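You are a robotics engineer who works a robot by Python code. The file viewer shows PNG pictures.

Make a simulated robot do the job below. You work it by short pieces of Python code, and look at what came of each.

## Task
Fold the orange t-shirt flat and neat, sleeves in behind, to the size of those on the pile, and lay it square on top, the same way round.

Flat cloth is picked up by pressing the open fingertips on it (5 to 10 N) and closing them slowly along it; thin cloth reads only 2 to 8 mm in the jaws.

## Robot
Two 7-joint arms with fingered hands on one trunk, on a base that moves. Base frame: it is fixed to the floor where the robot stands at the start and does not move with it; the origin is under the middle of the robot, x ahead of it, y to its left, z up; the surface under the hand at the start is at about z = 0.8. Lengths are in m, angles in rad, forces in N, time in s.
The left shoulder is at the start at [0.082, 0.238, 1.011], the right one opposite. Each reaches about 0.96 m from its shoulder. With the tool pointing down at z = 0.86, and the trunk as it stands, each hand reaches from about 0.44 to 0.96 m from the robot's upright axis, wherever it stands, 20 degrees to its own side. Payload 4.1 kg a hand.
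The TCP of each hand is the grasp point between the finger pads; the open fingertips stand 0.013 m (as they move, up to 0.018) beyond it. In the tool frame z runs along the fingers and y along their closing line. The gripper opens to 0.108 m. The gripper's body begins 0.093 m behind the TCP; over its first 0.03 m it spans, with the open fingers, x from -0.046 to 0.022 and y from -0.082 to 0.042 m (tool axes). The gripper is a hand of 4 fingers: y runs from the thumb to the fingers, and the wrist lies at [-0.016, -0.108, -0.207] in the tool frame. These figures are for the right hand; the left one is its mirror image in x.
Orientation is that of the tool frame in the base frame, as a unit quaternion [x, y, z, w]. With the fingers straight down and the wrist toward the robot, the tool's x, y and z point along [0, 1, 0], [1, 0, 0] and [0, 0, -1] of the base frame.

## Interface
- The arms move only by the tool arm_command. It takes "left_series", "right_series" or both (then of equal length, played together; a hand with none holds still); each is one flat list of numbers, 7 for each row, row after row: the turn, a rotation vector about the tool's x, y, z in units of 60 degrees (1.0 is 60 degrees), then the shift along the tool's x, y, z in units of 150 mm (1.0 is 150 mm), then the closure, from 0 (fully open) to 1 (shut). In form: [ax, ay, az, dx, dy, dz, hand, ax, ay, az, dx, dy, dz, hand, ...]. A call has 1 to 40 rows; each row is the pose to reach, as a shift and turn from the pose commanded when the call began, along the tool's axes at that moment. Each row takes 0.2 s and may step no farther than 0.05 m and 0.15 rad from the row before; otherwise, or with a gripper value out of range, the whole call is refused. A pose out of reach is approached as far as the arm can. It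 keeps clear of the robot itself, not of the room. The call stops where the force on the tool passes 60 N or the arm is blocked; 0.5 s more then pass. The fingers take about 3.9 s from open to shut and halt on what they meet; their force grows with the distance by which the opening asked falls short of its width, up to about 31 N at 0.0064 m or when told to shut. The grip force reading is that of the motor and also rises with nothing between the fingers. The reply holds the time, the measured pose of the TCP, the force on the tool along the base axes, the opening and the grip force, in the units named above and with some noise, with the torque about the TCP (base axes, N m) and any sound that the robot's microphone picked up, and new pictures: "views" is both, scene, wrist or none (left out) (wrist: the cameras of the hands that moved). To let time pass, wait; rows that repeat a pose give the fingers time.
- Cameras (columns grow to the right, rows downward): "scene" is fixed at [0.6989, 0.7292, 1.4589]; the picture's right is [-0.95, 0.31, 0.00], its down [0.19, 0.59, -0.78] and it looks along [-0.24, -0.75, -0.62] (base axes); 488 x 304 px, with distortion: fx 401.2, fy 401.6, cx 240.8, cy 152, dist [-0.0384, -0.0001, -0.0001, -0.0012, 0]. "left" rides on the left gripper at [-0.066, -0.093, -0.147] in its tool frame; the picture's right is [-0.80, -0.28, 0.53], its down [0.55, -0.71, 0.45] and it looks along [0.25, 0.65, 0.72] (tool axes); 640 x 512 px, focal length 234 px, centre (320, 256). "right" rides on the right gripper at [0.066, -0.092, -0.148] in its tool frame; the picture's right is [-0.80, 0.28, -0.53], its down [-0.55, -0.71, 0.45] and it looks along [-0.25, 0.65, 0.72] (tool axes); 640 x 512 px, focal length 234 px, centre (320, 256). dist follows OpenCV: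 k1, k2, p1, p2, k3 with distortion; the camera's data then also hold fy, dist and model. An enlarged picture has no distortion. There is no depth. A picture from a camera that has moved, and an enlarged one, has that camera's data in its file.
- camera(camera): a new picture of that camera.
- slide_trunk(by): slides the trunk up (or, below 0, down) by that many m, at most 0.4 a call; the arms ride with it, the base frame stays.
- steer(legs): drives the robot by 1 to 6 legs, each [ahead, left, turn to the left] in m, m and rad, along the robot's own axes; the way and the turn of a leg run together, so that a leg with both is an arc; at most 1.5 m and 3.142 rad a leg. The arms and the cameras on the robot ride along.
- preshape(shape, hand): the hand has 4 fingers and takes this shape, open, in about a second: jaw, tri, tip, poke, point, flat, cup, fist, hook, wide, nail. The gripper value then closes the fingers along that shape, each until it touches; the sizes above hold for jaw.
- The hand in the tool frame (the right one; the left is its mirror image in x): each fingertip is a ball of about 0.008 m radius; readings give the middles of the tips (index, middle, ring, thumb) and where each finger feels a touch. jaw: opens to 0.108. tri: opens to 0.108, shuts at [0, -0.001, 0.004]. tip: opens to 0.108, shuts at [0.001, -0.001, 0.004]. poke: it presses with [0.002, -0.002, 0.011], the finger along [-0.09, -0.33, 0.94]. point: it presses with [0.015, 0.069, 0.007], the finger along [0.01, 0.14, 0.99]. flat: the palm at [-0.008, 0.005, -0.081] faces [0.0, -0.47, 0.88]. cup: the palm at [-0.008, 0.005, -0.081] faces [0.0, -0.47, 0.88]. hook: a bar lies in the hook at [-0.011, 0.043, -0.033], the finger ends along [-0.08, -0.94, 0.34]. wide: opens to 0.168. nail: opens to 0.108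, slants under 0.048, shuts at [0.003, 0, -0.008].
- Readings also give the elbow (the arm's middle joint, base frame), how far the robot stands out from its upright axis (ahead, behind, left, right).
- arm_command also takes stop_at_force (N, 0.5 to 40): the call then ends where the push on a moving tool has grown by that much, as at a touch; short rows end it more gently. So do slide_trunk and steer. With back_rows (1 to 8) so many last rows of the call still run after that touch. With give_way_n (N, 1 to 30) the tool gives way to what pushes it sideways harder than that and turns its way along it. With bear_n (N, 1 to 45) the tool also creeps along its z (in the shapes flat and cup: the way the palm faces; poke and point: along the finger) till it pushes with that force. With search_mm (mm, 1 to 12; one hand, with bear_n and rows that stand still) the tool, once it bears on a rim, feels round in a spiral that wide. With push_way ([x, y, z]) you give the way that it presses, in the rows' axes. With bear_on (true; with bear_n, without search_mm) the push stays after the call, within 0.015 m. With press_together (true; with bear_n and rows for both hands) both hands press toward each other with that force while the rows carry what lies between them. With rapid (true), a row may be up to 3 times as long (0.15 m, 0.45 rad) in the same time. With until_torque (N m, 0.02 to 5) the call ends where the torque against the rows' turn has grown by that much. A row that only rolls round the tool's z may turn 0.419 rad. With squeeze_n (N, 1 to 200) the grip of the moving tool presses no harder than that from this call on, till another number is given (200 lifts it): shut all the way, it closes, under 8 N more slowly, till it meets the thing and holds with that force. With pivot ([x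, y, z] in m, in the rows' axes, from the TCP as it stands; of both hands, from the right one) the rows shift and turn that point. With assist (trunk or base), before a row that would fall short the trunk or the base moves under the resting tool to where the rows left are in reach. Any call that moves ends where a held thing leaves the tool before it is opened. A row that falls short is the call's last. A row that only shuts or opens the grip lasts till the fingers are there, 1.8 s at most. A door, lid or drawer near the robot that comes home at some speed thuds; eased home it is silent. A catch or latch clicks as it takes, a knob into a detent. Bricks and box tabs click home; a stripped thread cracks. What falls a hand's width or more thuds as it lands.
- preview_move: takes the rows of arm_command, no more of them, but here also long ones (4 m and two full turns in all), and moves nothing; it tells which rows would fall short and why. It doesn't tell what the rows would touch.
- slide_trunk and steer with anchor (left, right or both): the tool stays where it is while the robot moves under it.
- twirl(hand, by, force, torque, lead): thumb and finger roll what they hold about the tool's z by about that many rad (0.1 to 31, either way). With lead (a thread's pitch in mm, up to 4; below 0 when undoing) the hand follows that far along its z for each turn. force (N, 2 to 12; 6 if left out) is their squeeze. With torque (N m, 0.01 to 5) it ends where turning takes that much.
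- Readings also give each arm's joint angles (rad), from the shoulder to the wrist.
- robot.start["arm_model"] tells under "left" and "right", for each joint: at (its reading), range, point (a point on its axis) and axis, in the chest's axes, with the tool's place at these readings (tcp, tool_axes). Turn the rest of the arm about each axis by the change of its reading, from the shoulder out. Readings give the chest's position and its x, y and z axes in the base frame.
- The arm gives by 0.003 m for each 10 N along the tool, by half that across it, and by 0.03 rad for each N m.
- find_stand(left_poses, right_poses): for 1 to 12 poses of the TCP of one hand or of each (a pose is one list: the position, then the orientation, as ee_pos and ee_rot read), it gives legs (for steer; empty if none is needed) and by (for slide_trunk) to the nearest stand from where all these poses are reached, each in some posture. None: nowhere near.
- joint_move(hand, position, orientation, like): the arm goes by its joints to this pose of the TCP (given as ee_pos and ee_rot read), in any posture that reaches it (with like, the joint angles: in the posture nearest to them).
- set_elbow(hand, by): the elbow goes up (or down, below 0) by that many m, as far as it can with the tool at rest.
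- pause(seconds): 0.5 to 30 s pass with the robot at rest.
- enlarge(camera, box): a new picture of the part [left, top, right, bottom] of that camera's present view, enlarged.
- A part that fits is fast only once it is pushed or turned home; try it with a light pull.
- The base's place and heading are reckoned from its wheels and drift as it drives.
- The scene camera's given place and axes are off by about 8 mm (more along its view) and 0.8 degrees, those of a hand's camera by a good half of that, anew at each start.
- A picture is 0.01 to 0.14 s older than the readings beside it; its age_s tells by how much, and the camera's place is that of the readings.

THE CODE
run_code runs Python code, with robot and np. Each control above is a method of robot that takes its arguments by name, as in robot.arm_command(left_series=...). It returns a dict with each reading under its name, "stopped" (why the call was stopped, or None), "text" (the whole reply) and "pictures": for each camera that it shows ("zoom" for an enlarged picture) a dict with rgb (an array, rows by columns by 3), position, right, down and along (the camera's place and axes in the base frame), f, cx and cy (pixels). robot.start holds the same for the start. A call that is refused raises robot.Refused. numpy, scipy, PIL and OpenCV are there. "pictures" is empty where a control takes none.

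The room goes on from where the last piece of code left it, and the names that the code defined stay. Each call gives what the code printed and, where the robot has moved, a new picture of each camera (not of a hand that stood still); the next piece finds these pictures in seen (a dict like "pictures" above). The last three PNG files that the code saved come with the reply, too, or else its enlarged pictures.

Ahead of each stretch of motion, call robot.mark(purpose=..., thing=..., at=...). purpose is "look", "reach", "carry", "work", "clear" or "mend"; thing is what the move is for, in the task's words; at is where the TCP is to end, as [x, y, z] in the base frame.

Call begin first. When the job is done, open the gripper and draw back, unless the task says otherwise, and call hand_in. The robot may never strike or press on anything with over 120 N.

Request:
begin()

```text
The code runs in /workdir/runs/start0.
t: 0.0
left_ee_pos: [0.5215, 0.4277, 1.0173]
left_ee_rot: [0.708, 0.706, -0.002, 0.001]
left_wrist_force: [0.0, 0.0, 0.0]
left_moment: [0.0, 0.0, 0.0]
left_grip_width: 0.1075
left_grasp_force: 0.1
left_shape: jaw
left_fingertips: [[-0.0095, 0.0612, 0.0043], [0.0092, 0.062, 0.004], [0.0286, 0.0616, -0.0003], [0.0077, -0.061, 0.0017]]
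left_joint angles: [0.578, 1.576, 0.049, 2.208, 1.503, -1.569, 0.794]
left_elbow: [0.168, 0.611, 1.047]
right_ee_pos: [0.6697, -0.0007, 1.0632]
right_ee_rot: [0.707, 0.708, -0.001, 0.001]
right_wrist_force: [0.0, 0.0, 0.0]
right_moment: [0.0, 0.0, 0.0]
right_grip_width: 0.1078
right_grasp_force: 0.0
right_shape: jaw
right_fingertips: [[0.0083, 0.0605, 0.0038], [-0.0101, 0.0626, 0.0041], [-0.0284, 0.0617, -0.0001], [-0.0072, -0.0614, 0.0019]]
right_joint angles: [1.831, 0.688, -1.051, 1.318, -1.868, 1.623, -2.159]
right_elbow: [0.439, -0.313, 1.173]
trunk travel left (down, up): [-0.514, 0.426]
robot x, y, heading: [-0.0001, 0.0015, 0.004]
stands out: [0.75, 0.29, 0.69, 0.39]
chest position: [0.0039, 0.0017, 1.0071]
chest axes: [[1.0, 0.0, -0.0038], [0.0, 1.0, -0.0017], [0.0038, 0.0017, 1.0]]
at 0 s; pictures: scene, right, left
```

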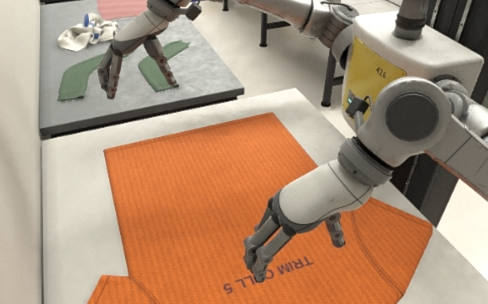

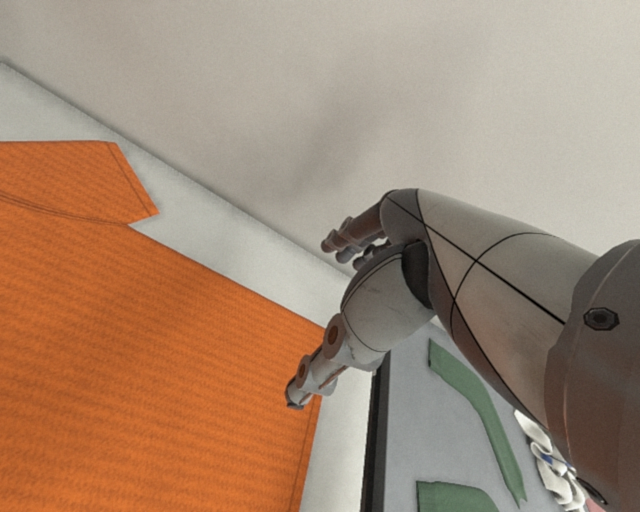

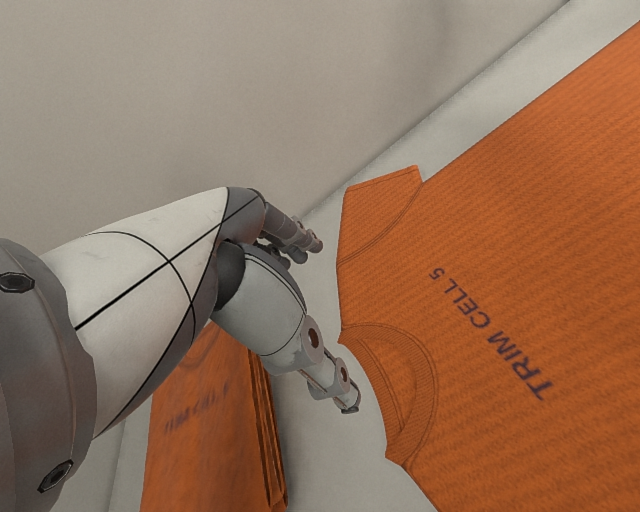

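```python
import numpy as np, cv2, json
from PIL import Image
S=robot.start
print(S.keys())
for k,p in S['pictures'].items():
    print(k,{a:(b if a!='rgb' else b.shape) for a,b in p.items()})
    Image.fromarray(p['rgb']).resize((p['rgb'].shape[1]*2,p['rgb'].shape[0]*2),Image.LANCZOS).save(f's_{k}.png')
print(S['arm_model'])
print(S['text'])
```

```text
dict_keys(['stopped', 'text', 't', 'left_ee_pos', 'left_ee_rot', 'left_wrist_force', 'left_moment', 'left_grip_width', 'left_grasp_force', 'left_shape', 'left_fingertips', 'left_joint angles', 'left_elbow', 'right_ee_pos', 'right_ee_rot', 'right_wrist_force', 'right_moment', 'right_grip_width', 'right_grasp_force', 'right_shape', 'right_fingertips', 'right_joint angles', 'right_elbow', 'trunk travel left (down, up)', 'robot x, y, heading', 'stands out', 'chest position', 'chest axes', 'pictures', 'arm_model'])
scene {'position': array([0.6989, 0.7292, 1.4589]), 'right': array([-0.9522,  0.3055,  0.    ]), 'down': array([ 0.1894,  0.5904, -0.7846]), 'along': array([-0.2397, -0.7471, -0.62  ]), 'f': 401.2, 'cx': 240.8, 'cy': 152.0, 'fy': 401.6, 'dist': array([-0.0384, -0.0001, -0.0001, -0.0012,  0.    ]), 'model': 'radial', 'age_s': 0.043, 'rgb': (304, 488, 3)}
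right {'position': array([0.5768, 0.065 , 1.2095]), 'right': array([ 0.2858, -0.7963,  0.5332]), 'down': array([-0.7043, -0.5519, -0.4465]), 'along': array([ 0.6498, -0.248 , -0.7185]), 'f': 233.5, 'cx': 320.0, 'cy': 256.0, 'age_s': 0.035, 'rgb': (512, 640, 3)}
left {'position': array([0.43  , 0.3627, 1.1649]), 'right': array([-0.2838, -0.799 , -0.53  ]), 'down': array([-0.7057,  0.5483, -0.4486]), 'along': array([ 0.6492,  0.2467, -0.7196]), 'f': 233.5, 'cx': 320.0, 'cy': 256.0, 'age_s': 0.038, 'rgb': (512, 640, 3)}
{'left': {'at': [0.57735, 1.57533, 0.04904, 2.20749, 1.50186, -1.56957, 0.79482], 'range': [[-1.15192, 2.96706], [-0.40143, 2.56563], [-2.56563, 2.56563], [0.03491, 2.51327], [-2.86234, 2.86234], [-2.00713, 2.00713], [-3.00197, 3.00197]], 'point': [[0.0661, 0.164, 0.0008], [0.078, 0.2365, 0.0044], [0.0962, 0.3498, 0.0103], [0.1643, 0.609, 0.0421], [0.2422, 0.5554, 0.0988], [0.4041, 0.4405, 0.2222], [0.4375, 0.4405, 0.1785]], 'axis': [[0.0011, -0.9548, -0.2971], [0.8359, -0.1622, 0.5244], [-0.1588, -0.986, -0.0519], [0.5658, -0.0478, -0.8231], [-0.5561, 0.7149, -0.4238], [-0.5683, -0.6992, -0.4337], [-0.607, 0.0005, 0.7947]], 'slides': [False, False, False, False, False, False, False], 'tcp': [0.5137, 0.4243, 0.0159], 'tool_axes': [[0.0016, 1.0, 0.0006], [1.0, -0.0016, 0.0065], [0.0065, 0.0006, -1.0]]}, 'right': {'at': [1.8312, 0.68801, -1.05139, 1.31703, -1.86785, 1.62351, -2.15915], 'range': [[-1.15192, 2.96706], [-0.40143, 2.56563], [-2.56563, 2.56563], [0.03491, 2.51327], [-2.86234, 2.86234], [-2.00713, 2.00713], [-3.00197, 3.00197]], 'point': [[0.0661, -0.1673, 0.0003], [0.087, -0.2329, 0.0264], [0.1896, -0.2664, 0.0657], [0.4349, -0.3151, 0.1671], [0.5037, -0.2437, 0.2152], [0.5519, -0.021, 0.2677], [0.5853, -0.0209, 0.224]], 'axis': [[-0.0011, -0.9558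, 0.2939], [0.261, -0.284, -0.9226], [0.8931, -0.2917, 0.3424], [-0.4084, -0.2068, 0.8891], [0.4068, 0.8307, 0.38], [-0.6619, 0.5547, -0.5042], [0.6073, 0.0026, -0.7944]], 'slides': [False, False, False, False, False, False, False], 'tcp': [0.6615, -0.0042, 0.0615], 'tool_axes': [[-0.0018, 1.0, 0.0018], [1.0, 0.0018, 0.0069], [0.0069, 0.0018, -1.0]]}}
t: 0.0
left_ee_pos: [0.5215, 0.4277, 1.0173]
left_ee_rot: [0.708, 0.706, -0.002, 0.001]
left_wrist_force: [0.0, 0.0, 0.0]
left_moment: [0.0, 0.0, 0.0]
left_grip_width: 0.1075
left_grasp_force: 0.1
left_shape: jaw
left_fingertips: [[-0.0095, 0.0612, 0.0043], [0.0092, 0.062, 0.004], [0.0286, 0.0616, -0.0003], [0.0077, -0.061, 0.0017]]
left_joint angles: [0.578, 1.576, 0.049, 2.208, 1.503, -1.569, 0.794]
left_elbow: [0.168, 0.611, 1.047]
right_ee_pos: [0.6697, -0.0007, 1.0632]
right_ee_rot: [0.707, 0.708, -0.001, 0.001]
right_wrist_force: [0.0, 0.0, 0.0]
right_moment: [0.0, 0.0, 0.0]
right_grip_width: 0.1078
right_grasp_force: 0.0
right_shape: jaw
right_fingertips: [[0.0083, 0.0605, 0.0038], [-0.0101, 0.0626, 0.0041], [-0.0284, 0.0617, -0.0001], [-0.0072, -0.0614, 0.0019]]
right_joint angles: [1.831, 0.688, -1.051, 1.318, -1.868, 1.623, -2.159]
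right_elbow: [0.439, -0.313, 1.173]
trunk travel left (down, up): [-0.514, 0.426]
robot x, y, heading: [-0.0001, 0.0015, 0.004]
stands out: [0.75, 0.29, 0.69, 0.39]
chest position: [0.0039, 0.0017, 1.0071]
chest axes: [[1.0, 0.0, -0.0038], [0.0, 1.0, -0.0017], [0.0038, 0.0017, 1.0]]
at 0 s; pictures: s_scene.png, s_right.png, s_left.png
```

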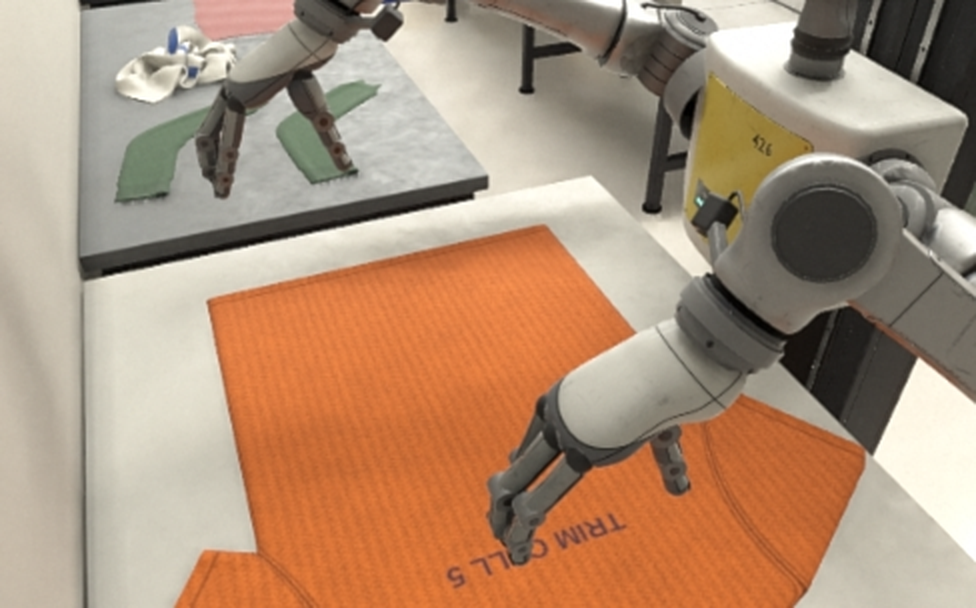

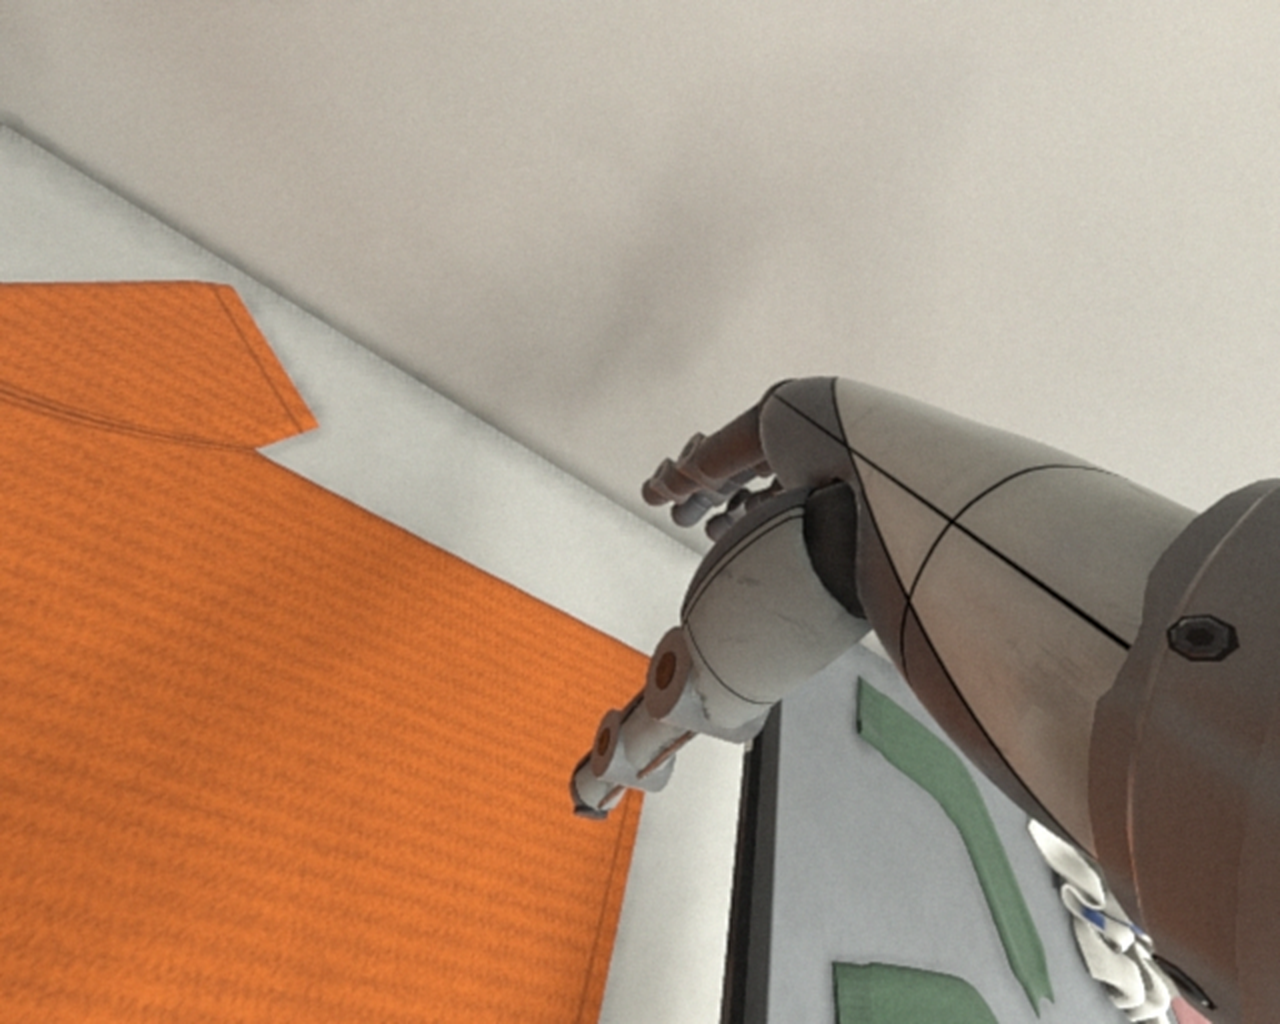

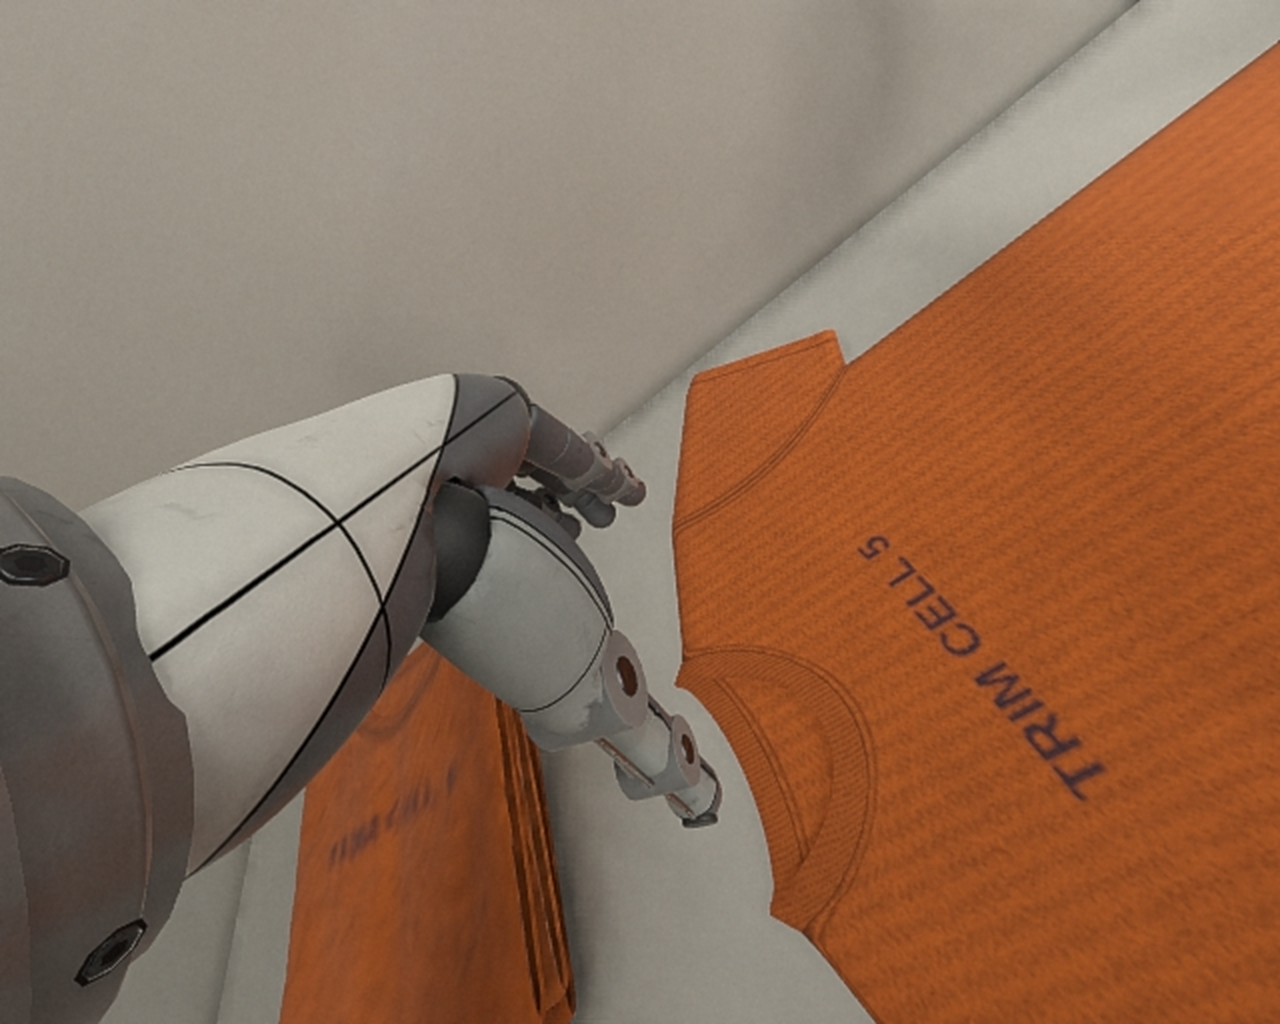

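```python
from scipy.spatial.transform import Rotation as Rot
def proj(p,P):
    P=np.asarray(P,float); d=P-p['position']
    z=d@p['along']; x=(d@p['right'])/z; y=(d@p['down'])/z
    if 'dist' in p and p.get('dist') is not None:
        k1,k2,p1,p2,k3=p['dist']; r2=x*x+y*y; g=1+k1*r2+k2*r2**2+k3*r2**3
        x,y=x*g+2*p1*x*y+p2*(r2+2*x*x), y*g+p1*(r2+2*y*y)+2*p2*x*y
        z=np.where(r2>1.5,-1,z)
    u=p['cx']+p['f']*x; v=p['cy']+p.get('fy',p['f'])*y
    return np.stack([np.where(z>0.01,u,-1e4),np.where(z>0.01,v,-1e4)],-1)
def ray(p,u,v):
    x=(u-p['cx'])/p['f']; y=(v-p['cy'])/p.get('fy',p['f'])
    if p.get('dist') is not None:
        q=cv2.undistortPoints(np.array([[[x,y]]],float),np.eye(3),np.array(p['dist'],float))[0,0]; x,y=q
    d=p['along']+x*p['right']+y*p['down']; return d/np.linalg.norm(d)
def back(p,u,v,z=0.8):
    d=ray(p,u,v); return p['position']+d*(z-p['position'][2])/d[2]
def tri(*obs):
    A=np.zeros((3,3));b=np.zeros(3)
    for p,u,v in obs:
        d=ray(p,u,v);M=np.eye(3)-np.outer(d,d);A+=M;b+=M@p['position']
    X=np.linalg.solve(A,b)
    return X,[np.linalg.norm(np.cross(X-p['position'],ray(p,u,v))) for p,u,v in obs]
def ortho(p,z=0.8,xr=(0.15,1.1),yr=(-0.35,1.1),res=0.001,grid=True):
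    # up = +x, left=+y
    xs=np.arange(xr[1],xr[0],-res); ys=np.arange(yr[1],yr[0],-res)
    X,Y=np.meshgrid(xs,ys,indexing='ij')
    uv=proj(p,np.stack([X,Y,np.full_like(X,z)],-1)).astype(np.float32)
    im=cv2.remap(p['rgb'],uv[...,0],uv[...,1],cv2.INTER_CUBIC)
    if grid: im=addgrid(im,xr,yr,res)
    return im
def addgrid(im,xr,yr,res,step=0.1):
    im=im.copy(); o=im.copy()
    for x in np.arange(np.ceil(xr[0]/step)*step,xr[1],step):
        r=int(round((xr[1]-x)/res)); cv2.line(o,(0,r),(im.shape[1],r),(0,255,255),1); cv2.putText(im,f'{x:.2f}',(2,r-2),0,0.45,(0,0,255),1);cv2.putText(o,f'{x:.2f}',(2,r-2),0,0.45,(0,0,255),1)
    for y in np.arange(np.ceil(yr[0]/step)*step,yr[1],step):
        c=int(round((yr[1]-y)/res)); cv2.line(o,(c,0),(c,im.shape[0]),(0,255,255),1); cv2.putText(im,f'{y:.2f}',(c+2,12),0,0.45,(0,0,255),1);cv2.putText(o,f'{y:.2f}',(c+2,12),0,0.45,(0,0,255),1)
    return cv2.addWeighted(im,0.65,o,0.35,0)
def sv(n,im): Image.fromarray(im).save(n+'.png')
P0=S['pictures']
for k in P0: sv('o_'+k,ortho(P0[k]))
print(tri((P0['scene'],129.5,276),(P0['left'],423,182.5),(P0['right'],129,224.5)))
print(tri((P0['scene'],102,275),(P0['left'],416,165),(P0['right'],158.5,213.5)))
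```

```text
(array([0.76277665, 0.23965576, 0.80625621]), [np.float64(0.0006041908740616813), np.float64(0.002459354706320838), np.float64(0.002299300019481998)])
(array([0.80977713, 0.22452064, 0.80822702]), [np.float64(0.0029131356462060963), np.float64(0.0015088754754003025), np.float64(0.0019747051042757783)])
at 0 s; pictures: o_scene.png, o_right.png, o_left.png
```

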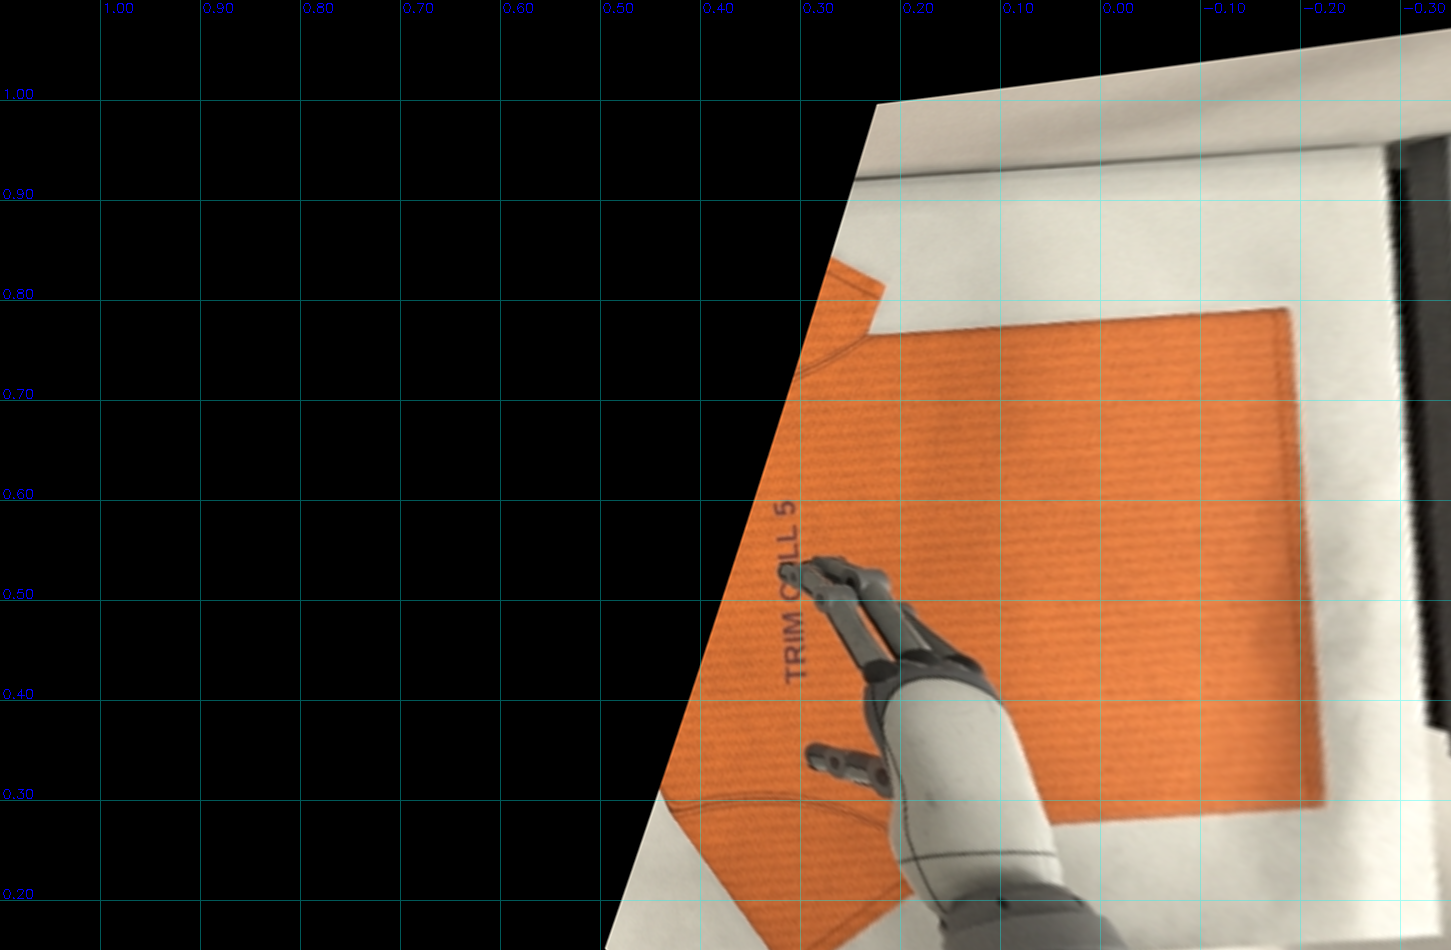

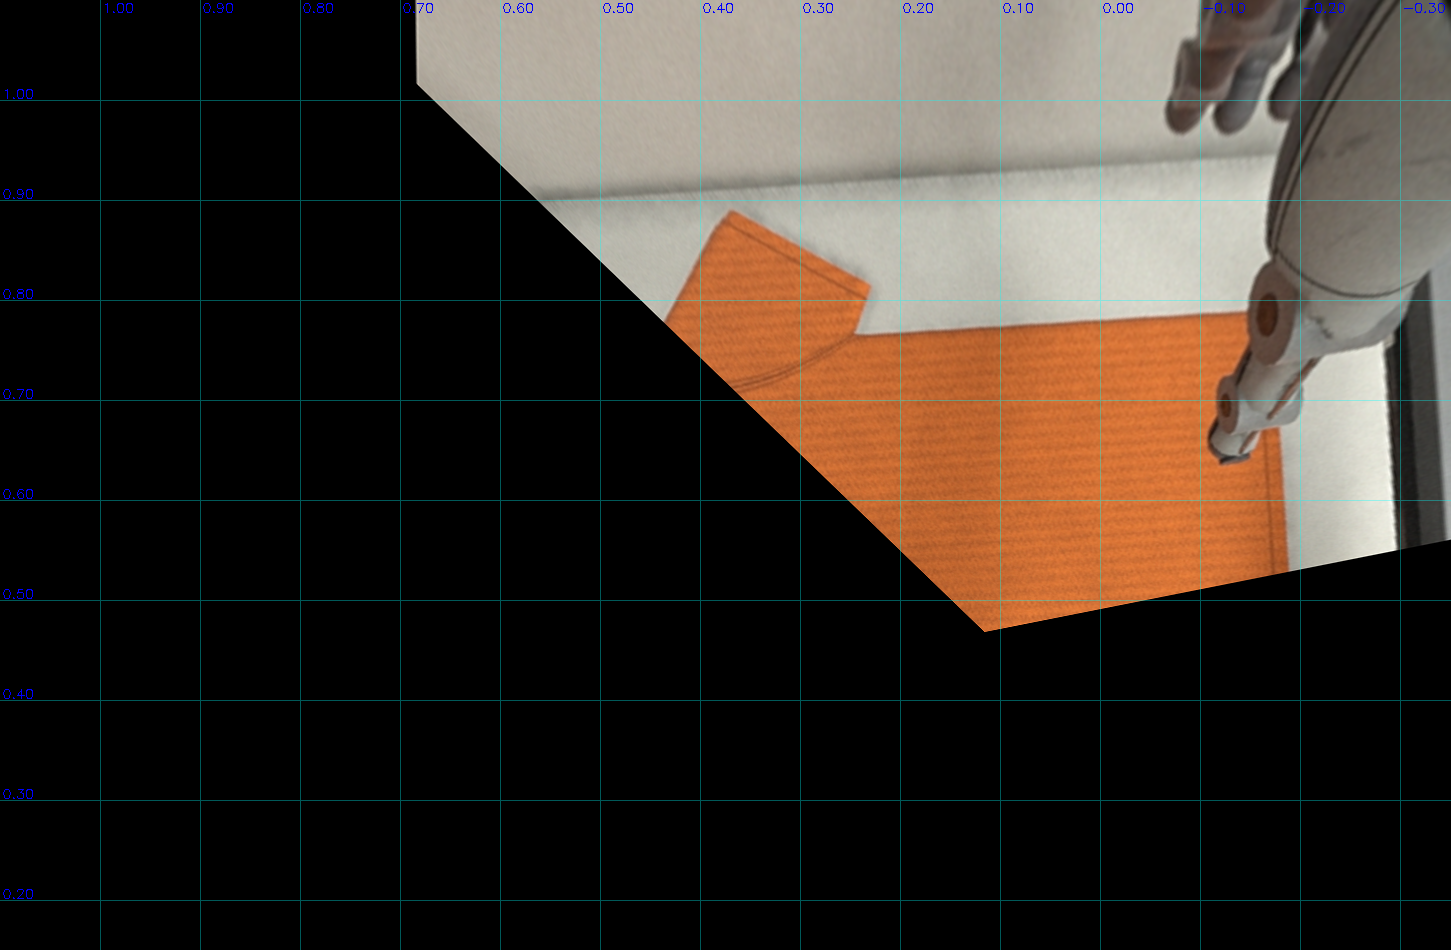

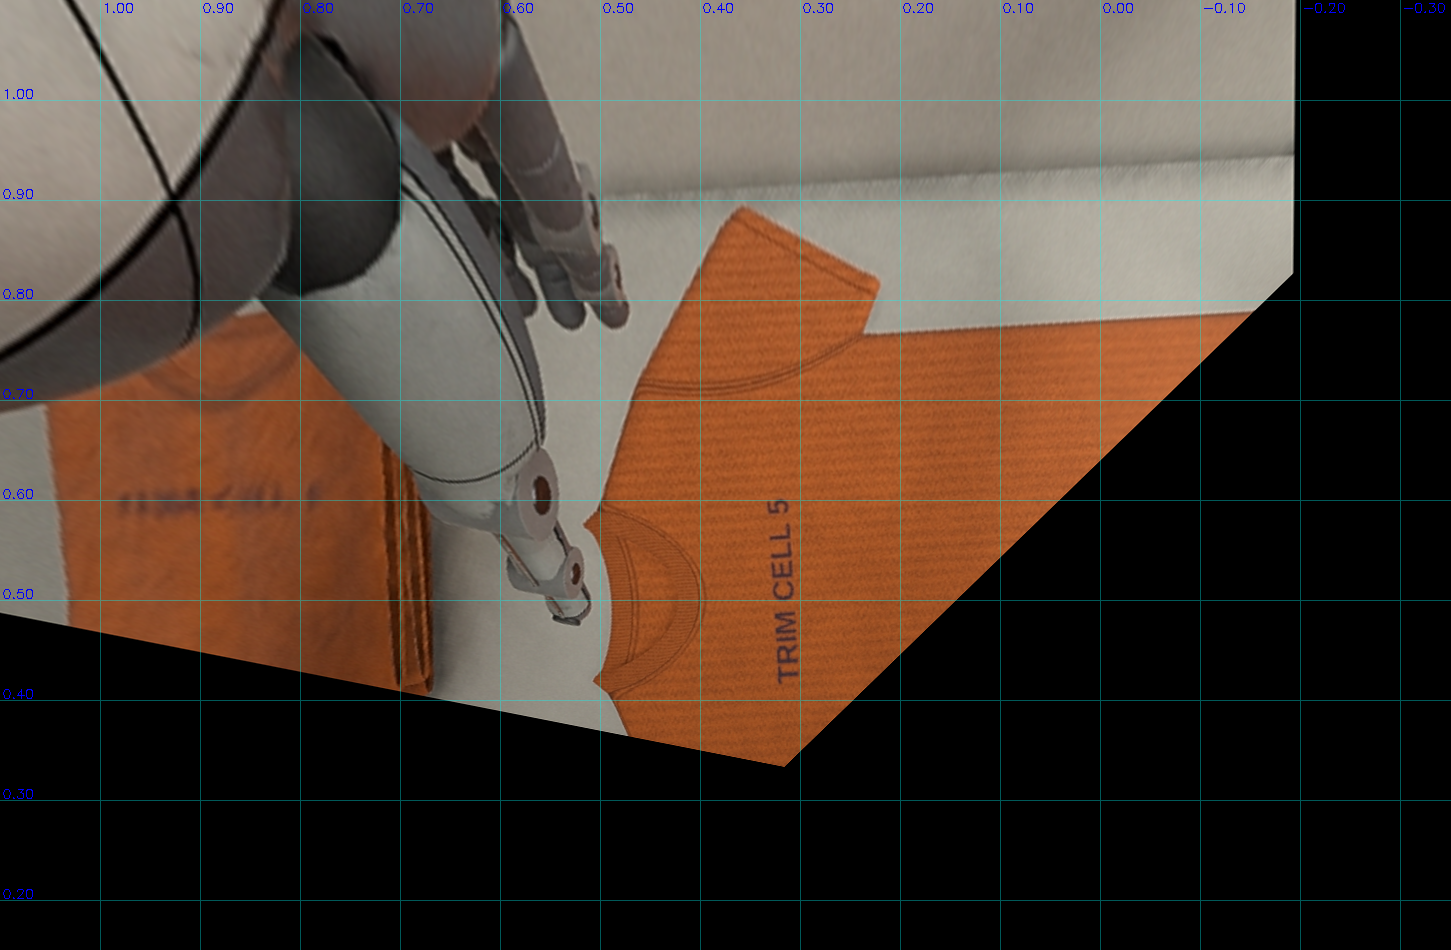

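```python
z1=robot.enlarge(camera='left',box=[120,300,330,512])['pictures']['zoom']
z2=robot.enlarge(camera='left',box=[310,140,470,300])['pictures']['zoom']
z3=robot.enlarge(camera='scene',box=[290,60,488,304])['pictures']['zoom']
print({a:(b if a!='rgb' else b.shape) for a,b in z1.items()})
```

```text
{'position': array([0.43  , 0.3627, 1.1649]), 'right': array([-0.2838, -0.799 , -0.53  ]), 'down': array([-0.7057,  0.5483, -0.4486]), 'along': array([ 0.6492,  0.2467, -0.7196]), 'f': 564.0, 'cx': 549.4, 'cy': -106.3, 'age_s': 0.038, 'rgb': (512, 640, 3)}
at 0 s; pictures: 002_zoom.png, 003_zoom.png, 004_zoom.png
```

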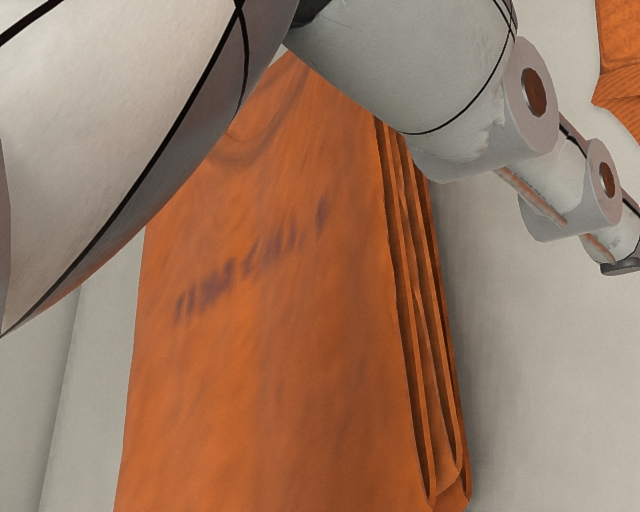

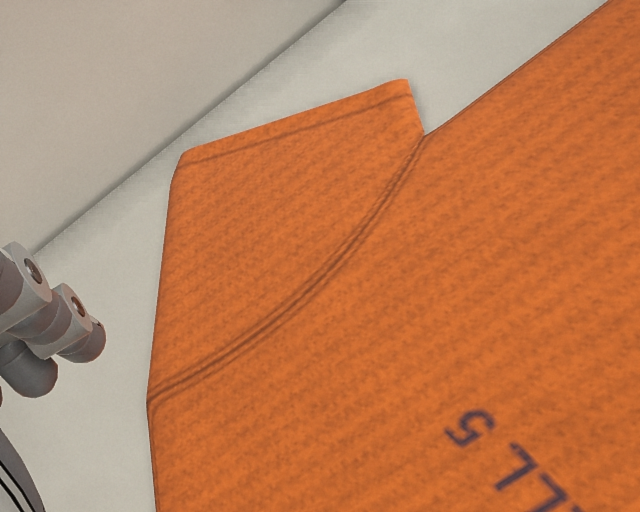

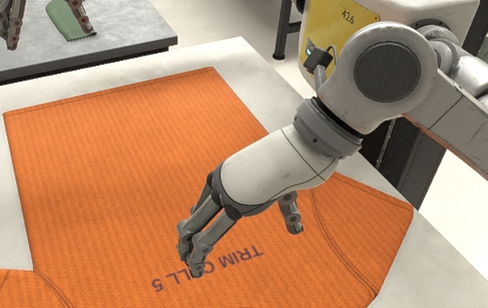

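```python
z4=robot.enlarge(camera='left',box=[230,420,330,512])['pictures']['zoom']
sv('a',ortho(z1,z=0.845,xr=(0.35,0.85),yr=(0.6,1.1),res=0.0006))
sv('b',z4['rgb'])
L=P0['left'];Sc=P0['scene'];Rr=P0['right']
for n,(u,v) in dict(armpit=(423,182.5),cuff_in=(416.5,165),cuff_out=(346,187),shoulder=(336.5,263),neck_far=(340.5,333),col_far=(338,341.5),col_near=(385.5,456),neck_near=(402,465)).items():
    print(n,back(L,u,v,0.803).round(3))
for n,(u,v) in dict(hem_far=(104,150.5),hem_near=(273,112.5),armpit=(129,276),cuff_in=(102,275),near_cuff_out=(432.5,227),near_sh=(403,296)).items():
    print('scene',n,back(Sc,u,v,0.803).round(3))
for n,(u,v) in dict(armpit=(129,224.5),cuff_in=(158.5,213.5),cuff_out=(115.5,143)).items():
    print('right',n,back(Rr,u,v,0.803).round(3))
```

```text
armpit [0.762 0.239 0.803]
cuff_in [0.812 0.222 0.803]
cuff_out [0.893 0.36  0.803]
shoulder [0.716 0.46  0.803]
neck_far [0.585 0.504 0.803]
col_far [0.574 0.514 0.803]
col_near [0.42  0.505 0.803]
neck_near [0.407 0.489 0.803]
scene hem_far [ 0.79  -0.178  0.803]
scene hem_near [ 0.294 -0.214  0.803]
scene armpit [0.764 0.236 0.803]
scene cuff_in [0.813 0.218 0.803]
scene near_cuff_out [0.132 0.313 0.803]
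scene near_sh [0.292 0.434 0.803]
right armpit [0.767 0.242 0.803]
right cuff_in [0.811 0.228 0.803]
right cuff_out [0.887 0.365 0.803]
at 0 s; pictures: a.png, b.png
```

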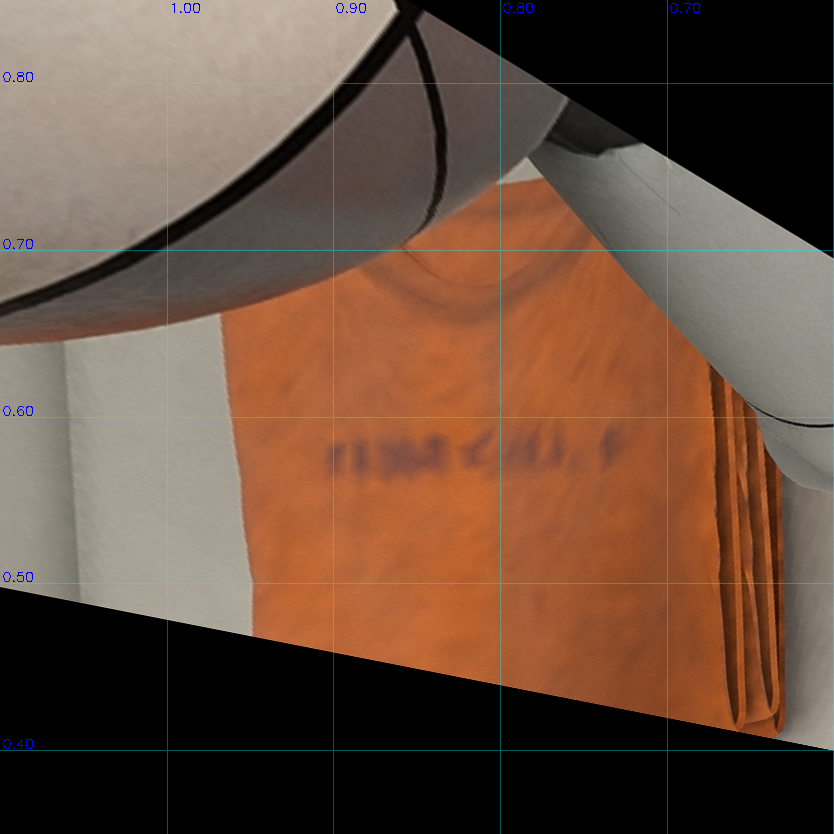

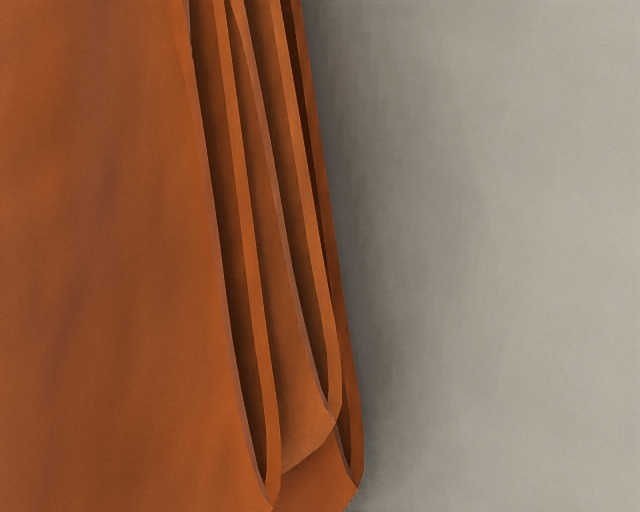

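```python
R0=np.array([[0,1,0],[1,0,0],[0,0,-1.]]).T
def Rz(a): return Rot.from_euler('z',a,degrees=True).as_matrix()
def Rt(yaw=0,pitch=0):
    # pitch>0: fingers point forward (along tool y)
    return Rz(yaw)@Rot.from_euler('y',-pitch,degrees=True).as_matrix()@R0
last=S
def pose(h,r=None):
    r=r or last
    return np.array(r[h+'_ee_pos'],float),Rot.from_quat(r[h+'_ee_rot']).as_matrix()
def rows(h,W,base=None):
    p0,Q0=base if base is not None else pose(h); out=[]
    for p,Q,c in W:
        out+=list(Rot.from_matrix(Q0.T@Q).as_rotvec()/(np.pi/3))+list(Q0.T@(np.asarray(p)-p0)/0.15)+[float(c)]
    return [float(x) for x in out]
TH=3.6
e1=Rz(TH)[:,0];e2=Rz(TH)[:,1];ez=np.array([0,0,1.])
H=np.array([0.541,-0.187,0])
def sp(w,s,z): return H+w*e1+s*e2+z*ez
def ws(P): d=np.asarray(P)-H; return np.array([d@e1,d@e2,P[2]])
Q=Rt(TH)
path=[(0.14,0.87),(0.14,0.812),(0.04,0.95),(-0.07,1.08),(0.07,0.95),(0.21,0.82),(0.21,0.9),(-0.07,0.9),(-0.07,0.812),(0.1,1.0),(0.2,1.07),(-0.07,0.82)]
r=robot.preview_move(left_series=rows('left',[(sp(w,0.63,z),Q,0.5) for w,z in path]),right_series=rows('right',[(sp(w,0.03,z),Q,0.5) for w,z in path]))
print(r['text'])
def P7(p,Q): return [float(x) for x in list(p)+list(Rot.from_matrix(Q).as_quat())]
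Q9=Rt(TH+90)
r=robot.find_stand(left_poses=[P7(sp(0.07-0.115,0.35,z),Q9) for z in (0.812,1.0,1.2)],right_poses=[P7(sp(0.07+0.115,0.35,z),Q9) for z in (0.812,1.0,1.2)])
print(r['text'])
```

```text
every row is in reach
left fingertips at the last pose, as now bent (base frame): [[0.492, 0.432, 0.817], [0.492, 0.451, 0.817], [0.491, 0.469, 0.821], [0.369, 0.44, 0.819]]
right fingertips at the last pose, as now bent (base frame): [[0.528, -0.149, 0.816], [0.531, -0.168, 0.816], [0.532, -0.186, 0.82], [0.408, -0.173, 0.818]]
legs: [[0.15, 0.15, 0.0]]
by: 0.1
at 0 s; pictures: scene
```

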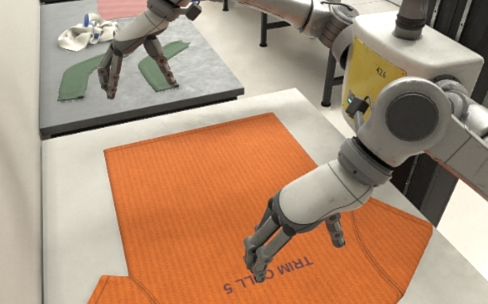

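```python
from scipy.optimize import least_squares
AM=S['arm_model']
def fk(h,q):
    m=AM[h]; Rm=np.eye(3); t=np.zeros(3); pts=[]
    for i in range(7):
        a=np.array(m['axis'][i]);a=a/np.linalg.norm(a);p=np.array(m['point'][i])
        pts.append(Rm@p+t)
        Ri=Rot.from_rotvec(a*(q[i]-m['at'][i])).as_matrix()
        t=Rm@(p-Ri@p)+t; Rm=Rm@Ri
    return Rm@np.array(m['tcp'])+t, Rm@np.array(m['tool_axes']).T, np.array(pts)
def ik(h,p,Q,base=(0,0,0),cz=1.007,q0=None):
    Rb=Rz(base[2]); c=np.array([base[0],base[1],cz])+Rb@np.array([0.008,0.002,-0.005])
    pl=Rb.T@(p-c); Ql=Rb.T@Q
    rg=np.array(AM[h]['range']); q0=np.array(AM[h]['at']) if q0 is None else q0
    lo,hi=rg[:,0]+0.08,rg[:,1]-0.08
    def f(q):
        a,B,_=fk(h,q); return np.r_[(a-pl)*10,Rot.from_matrix(Ql.T@B).as_rotvec()*2,0.01*(q-q0)]
    s=least_squares(f,np.clip(q0,lo+1e-3,hi-1e-3),bounds=(lo,hi))
    return s.x,np.linalg.norm(s.fun[:6]),(fk(h,s.x)[2]@Rb.T+c)
np.set_printoptions(precision=3,suppress=True,linewidth=170)
for base in [(0,0,0),(0,0.15,0),(-0.05,0,20),(-0.05,-0.1,30),(-0.05,-0.2,40),(-0.05,0.1,30),(-0.05,0.0,40)]:
  print(base)
  for h,w in (('left',-0.045),('right',0.185)):
    q=None
    for yaw in (0,30,60,90):
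        q,e,pts=ik(h,sp(w,0.35,0.812),Rt(TH+yaw),base,1.05,q)
    print('  ',h,q,round(e,3),'elbow',pts[3],'wrist',pts[5])
```

```text
(0, 0, 0)
   left [ 2.445  0.237 -2.486  2.179  2.319 -0.856  2.922] 0.139 elbow [0.35  0.105 1.335] wrist [0.479 0.045 1.023]
   right [ 1.948  0.332 -2.135  1.325 -1.573  0.017 -2.922] 1.127 elbow [ 0.456 -0.179  1.191] wrist [0.575 0.042 0.974]
(0, 0.15, 0)
   left [ 2.507 -0.017 -2.295  1.888  2.586 -1.     2.922] 0.0 elbow [0.314 0.161 1.304] wrist [0.465 0.05  1.019]
   right [ 1.998  0.262 -2.486  0.958 -2.711 -0.927 -1.601] 0.0 elbow [ 0.451 -0.008  1.195] wrist [0.727 0.067 1.019]
(-0.05, 0, 20)
   left [ 2.227  0.163 -2.098  1.789  2.029 -1.261  2.922] 0.0 elbow [0.293 0.22  1.264] wrist [0.465 0.05  1.019]
   right [ 1.912  0.449 -2.486  0.926 -2.782 -0.831 -1.445] 0.054 elbow [ 0.465 -0.064  1.185] wrist [0.726 0.062 1.016]
(-0.05, -0.1, 30)
   left [ 1.641  0.334 -1.522  1.758  1.414 -1.927  2.832] 0.0 elbow [0.261 0.318 1.091] wrist [0.465 0.05  1.019]
   right [ 1.823  0.818 -2.178  1.399 -1.573  0.133 -2.922] 0.968 elbow [ 0.511 -0.204  1.187] wrist [0.596 0.044 0.984]
(-0.05, -0.2, 40)
   left [ 1.56   0.274 -1.45   1.591  1.187 -1.927  2.517] 0.0 elbow [0.192 0.255 1.056] wrist [0.465 0.05  1.019]
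   right [ 1.719  0.896 -2.04   1.309 -1.573  0.263 -2.922] 0.927 elbow [ 0.537 -0.236  1.16 ] wrist [0.603 0.04  0.988]
(-0.05, 0.1, 30)
   left [ 2.075 -0.125 -1.717  1.429  1.879 -1.64   2.922] 0.0 elbow [0.284 0.299 1.174] wrist [0.465 0.05  1.019]
   right [ 1.905  0.984 -2.486  1.305 -2.782 -0.724 -1.723] 0.32 elbow [ 0.504 -0.071  1.215] wrist [0.728 0.042 0.993]
(-0.05, 0.0, 40)
   left [ 1.764 -0.089 -1.48   1.46   1.448 -1.927  2.792] 0.0 elbow [0.251 0.311 1.086] wrist [0.465 0.05  1.019]
   right [ 1.899  1.067 -2.486  1.341 -2.782 -0.627 -1.662] 0.354 elbow [ 0.528 -0.104  1.214] wrist [0.73  0.04  0.988]
at 0 s; pictures: none, as the robot has not moved
```

```python
rng=np.random.default_rng(0)
def best(h,p,Q,base,cz,n=8,branch=True):
    Rb=Rz(base[2]); c=np.array([base[0],base[1],cz])+Rb@np.array([0.008,0.002,-0.005])
    pl=Rb.T@(p-c); Ql=Rb.T@Q
    rg=np.array(AM[h]['range']).copy(); mid=rg.mean(1); half=(rg[:,1]-rg[:,0])/2
    lo,hi=rg[:,0].copy(),rg[:,1].copy()
    if branch:
        if h=='left': hi[5]=-0.15
        else: lo[5]=0.15
    def f(q):
        a,B,_=fk(h,q); mg=np.minimum(q-rg[:,0],rg[:,1]-q)
        return np.r_[(a-pl)*30,Rot.from_matrix(Ql.T@B).as_rotvec()*6,0.3*np.maximum(0,0.6-mg)]
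    out=[]
    for i in range(n):
        q0=np.clip(np.array(AM[h]['at'])+rng.normal(0,0.7,7)*(i>0),lo+.05,hi-.05)
        s=least_squares(f,q0,bounds=(lo,hi),max_nfev=40)
        out.append((s.cost,s.x,np.linalg.norm(s.fun[:6])))
    out.sort(key=lambda a:a[0]); q=out[0][1]
    return q,round(out[0][2],2),round(np.minimum(q-rg[:,0],rg[:,1]-q).min(),2),(fk(h,q)[2]@Rb.T+c)[3]
import time;t0=time.time()
for base in [(0,0,0),(0,0.15,0),(0,-0.1,20),(-0.03,-0.15,35),(-0.03,0.0,35)]:
  print(base)
  for h,w in (('left',-0.045),('right',0.185)):
    for z in (0.812,):
      print('  ',h,z,*best(h,sp(w,0.35,z),Rt(TH+90),base,1.1,n=5))
print(time.time()-t0)
```

```text
(0, 0, 0)
   left 0.812 [ 1.27   0.832 -1.341  2.189  1.493 -2.007  3.002] 2.01 0.0 [0.427 0.424 1.071]
   right 0.812 [ 1.983  0.204 -2.15   1.412 -2.862  0.15  -1.538] 3.22 0.0 [ 0.447 -0.13   1.237]
(0, 0.15, 0)
   left 0.812 [ 2.407 -0.07  -2.313  1.87   2.514 -0.944  3.002] 0.01 0.0 [0.337 0.153 1.319]
   right 0.812 [ 1.225  0.408 -0.989  0.81  -1.351  1.244  1.967] 0.0 0.76 [ 0.462 -0.132  1.006]
(0, -0.1, 20)
   left 0.812 [ 1.414  0.584 -1.482  2.065  1.352 -2.007  3.002] 0.36 0.0 [0.329 0.365 1.084]
   right 0.812 [ 1.711  0.587 -1.982  1.306 -1.573  0.242 -3.002] 2.58 0.0 [ 0.542 -0.219  1.182]
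(-0.03, -0.15, 35)
   left 0.812 [ 1.936  0.241 -1.98   1.749  1.596 -1.408  2.819] 0.01 0.18 [0.259 0.229 1.229]
   right 0.812 [ 1.645  0.843 -1.996  1.331 -1.573  0.26  -3.002] 2.45 0.0 [ 0.555 -0.221  1.182]
(-0.03, 0.0, 35)
   left 0.812 [ 2.239 -0.143 -2.033  1.584  2.006 -1.233  2.837] 0.01 0.16 [0.272 0.199 1.261]
   right 0.812 [ 1.744  1.108 -2.208  1.608 -1.664  0.15  -3.002] 2.38 0.0 [ 0.548 -0.169  1.226]
1.7268409729003906
at 0 s; pictures: none, as the robot has not moved
```

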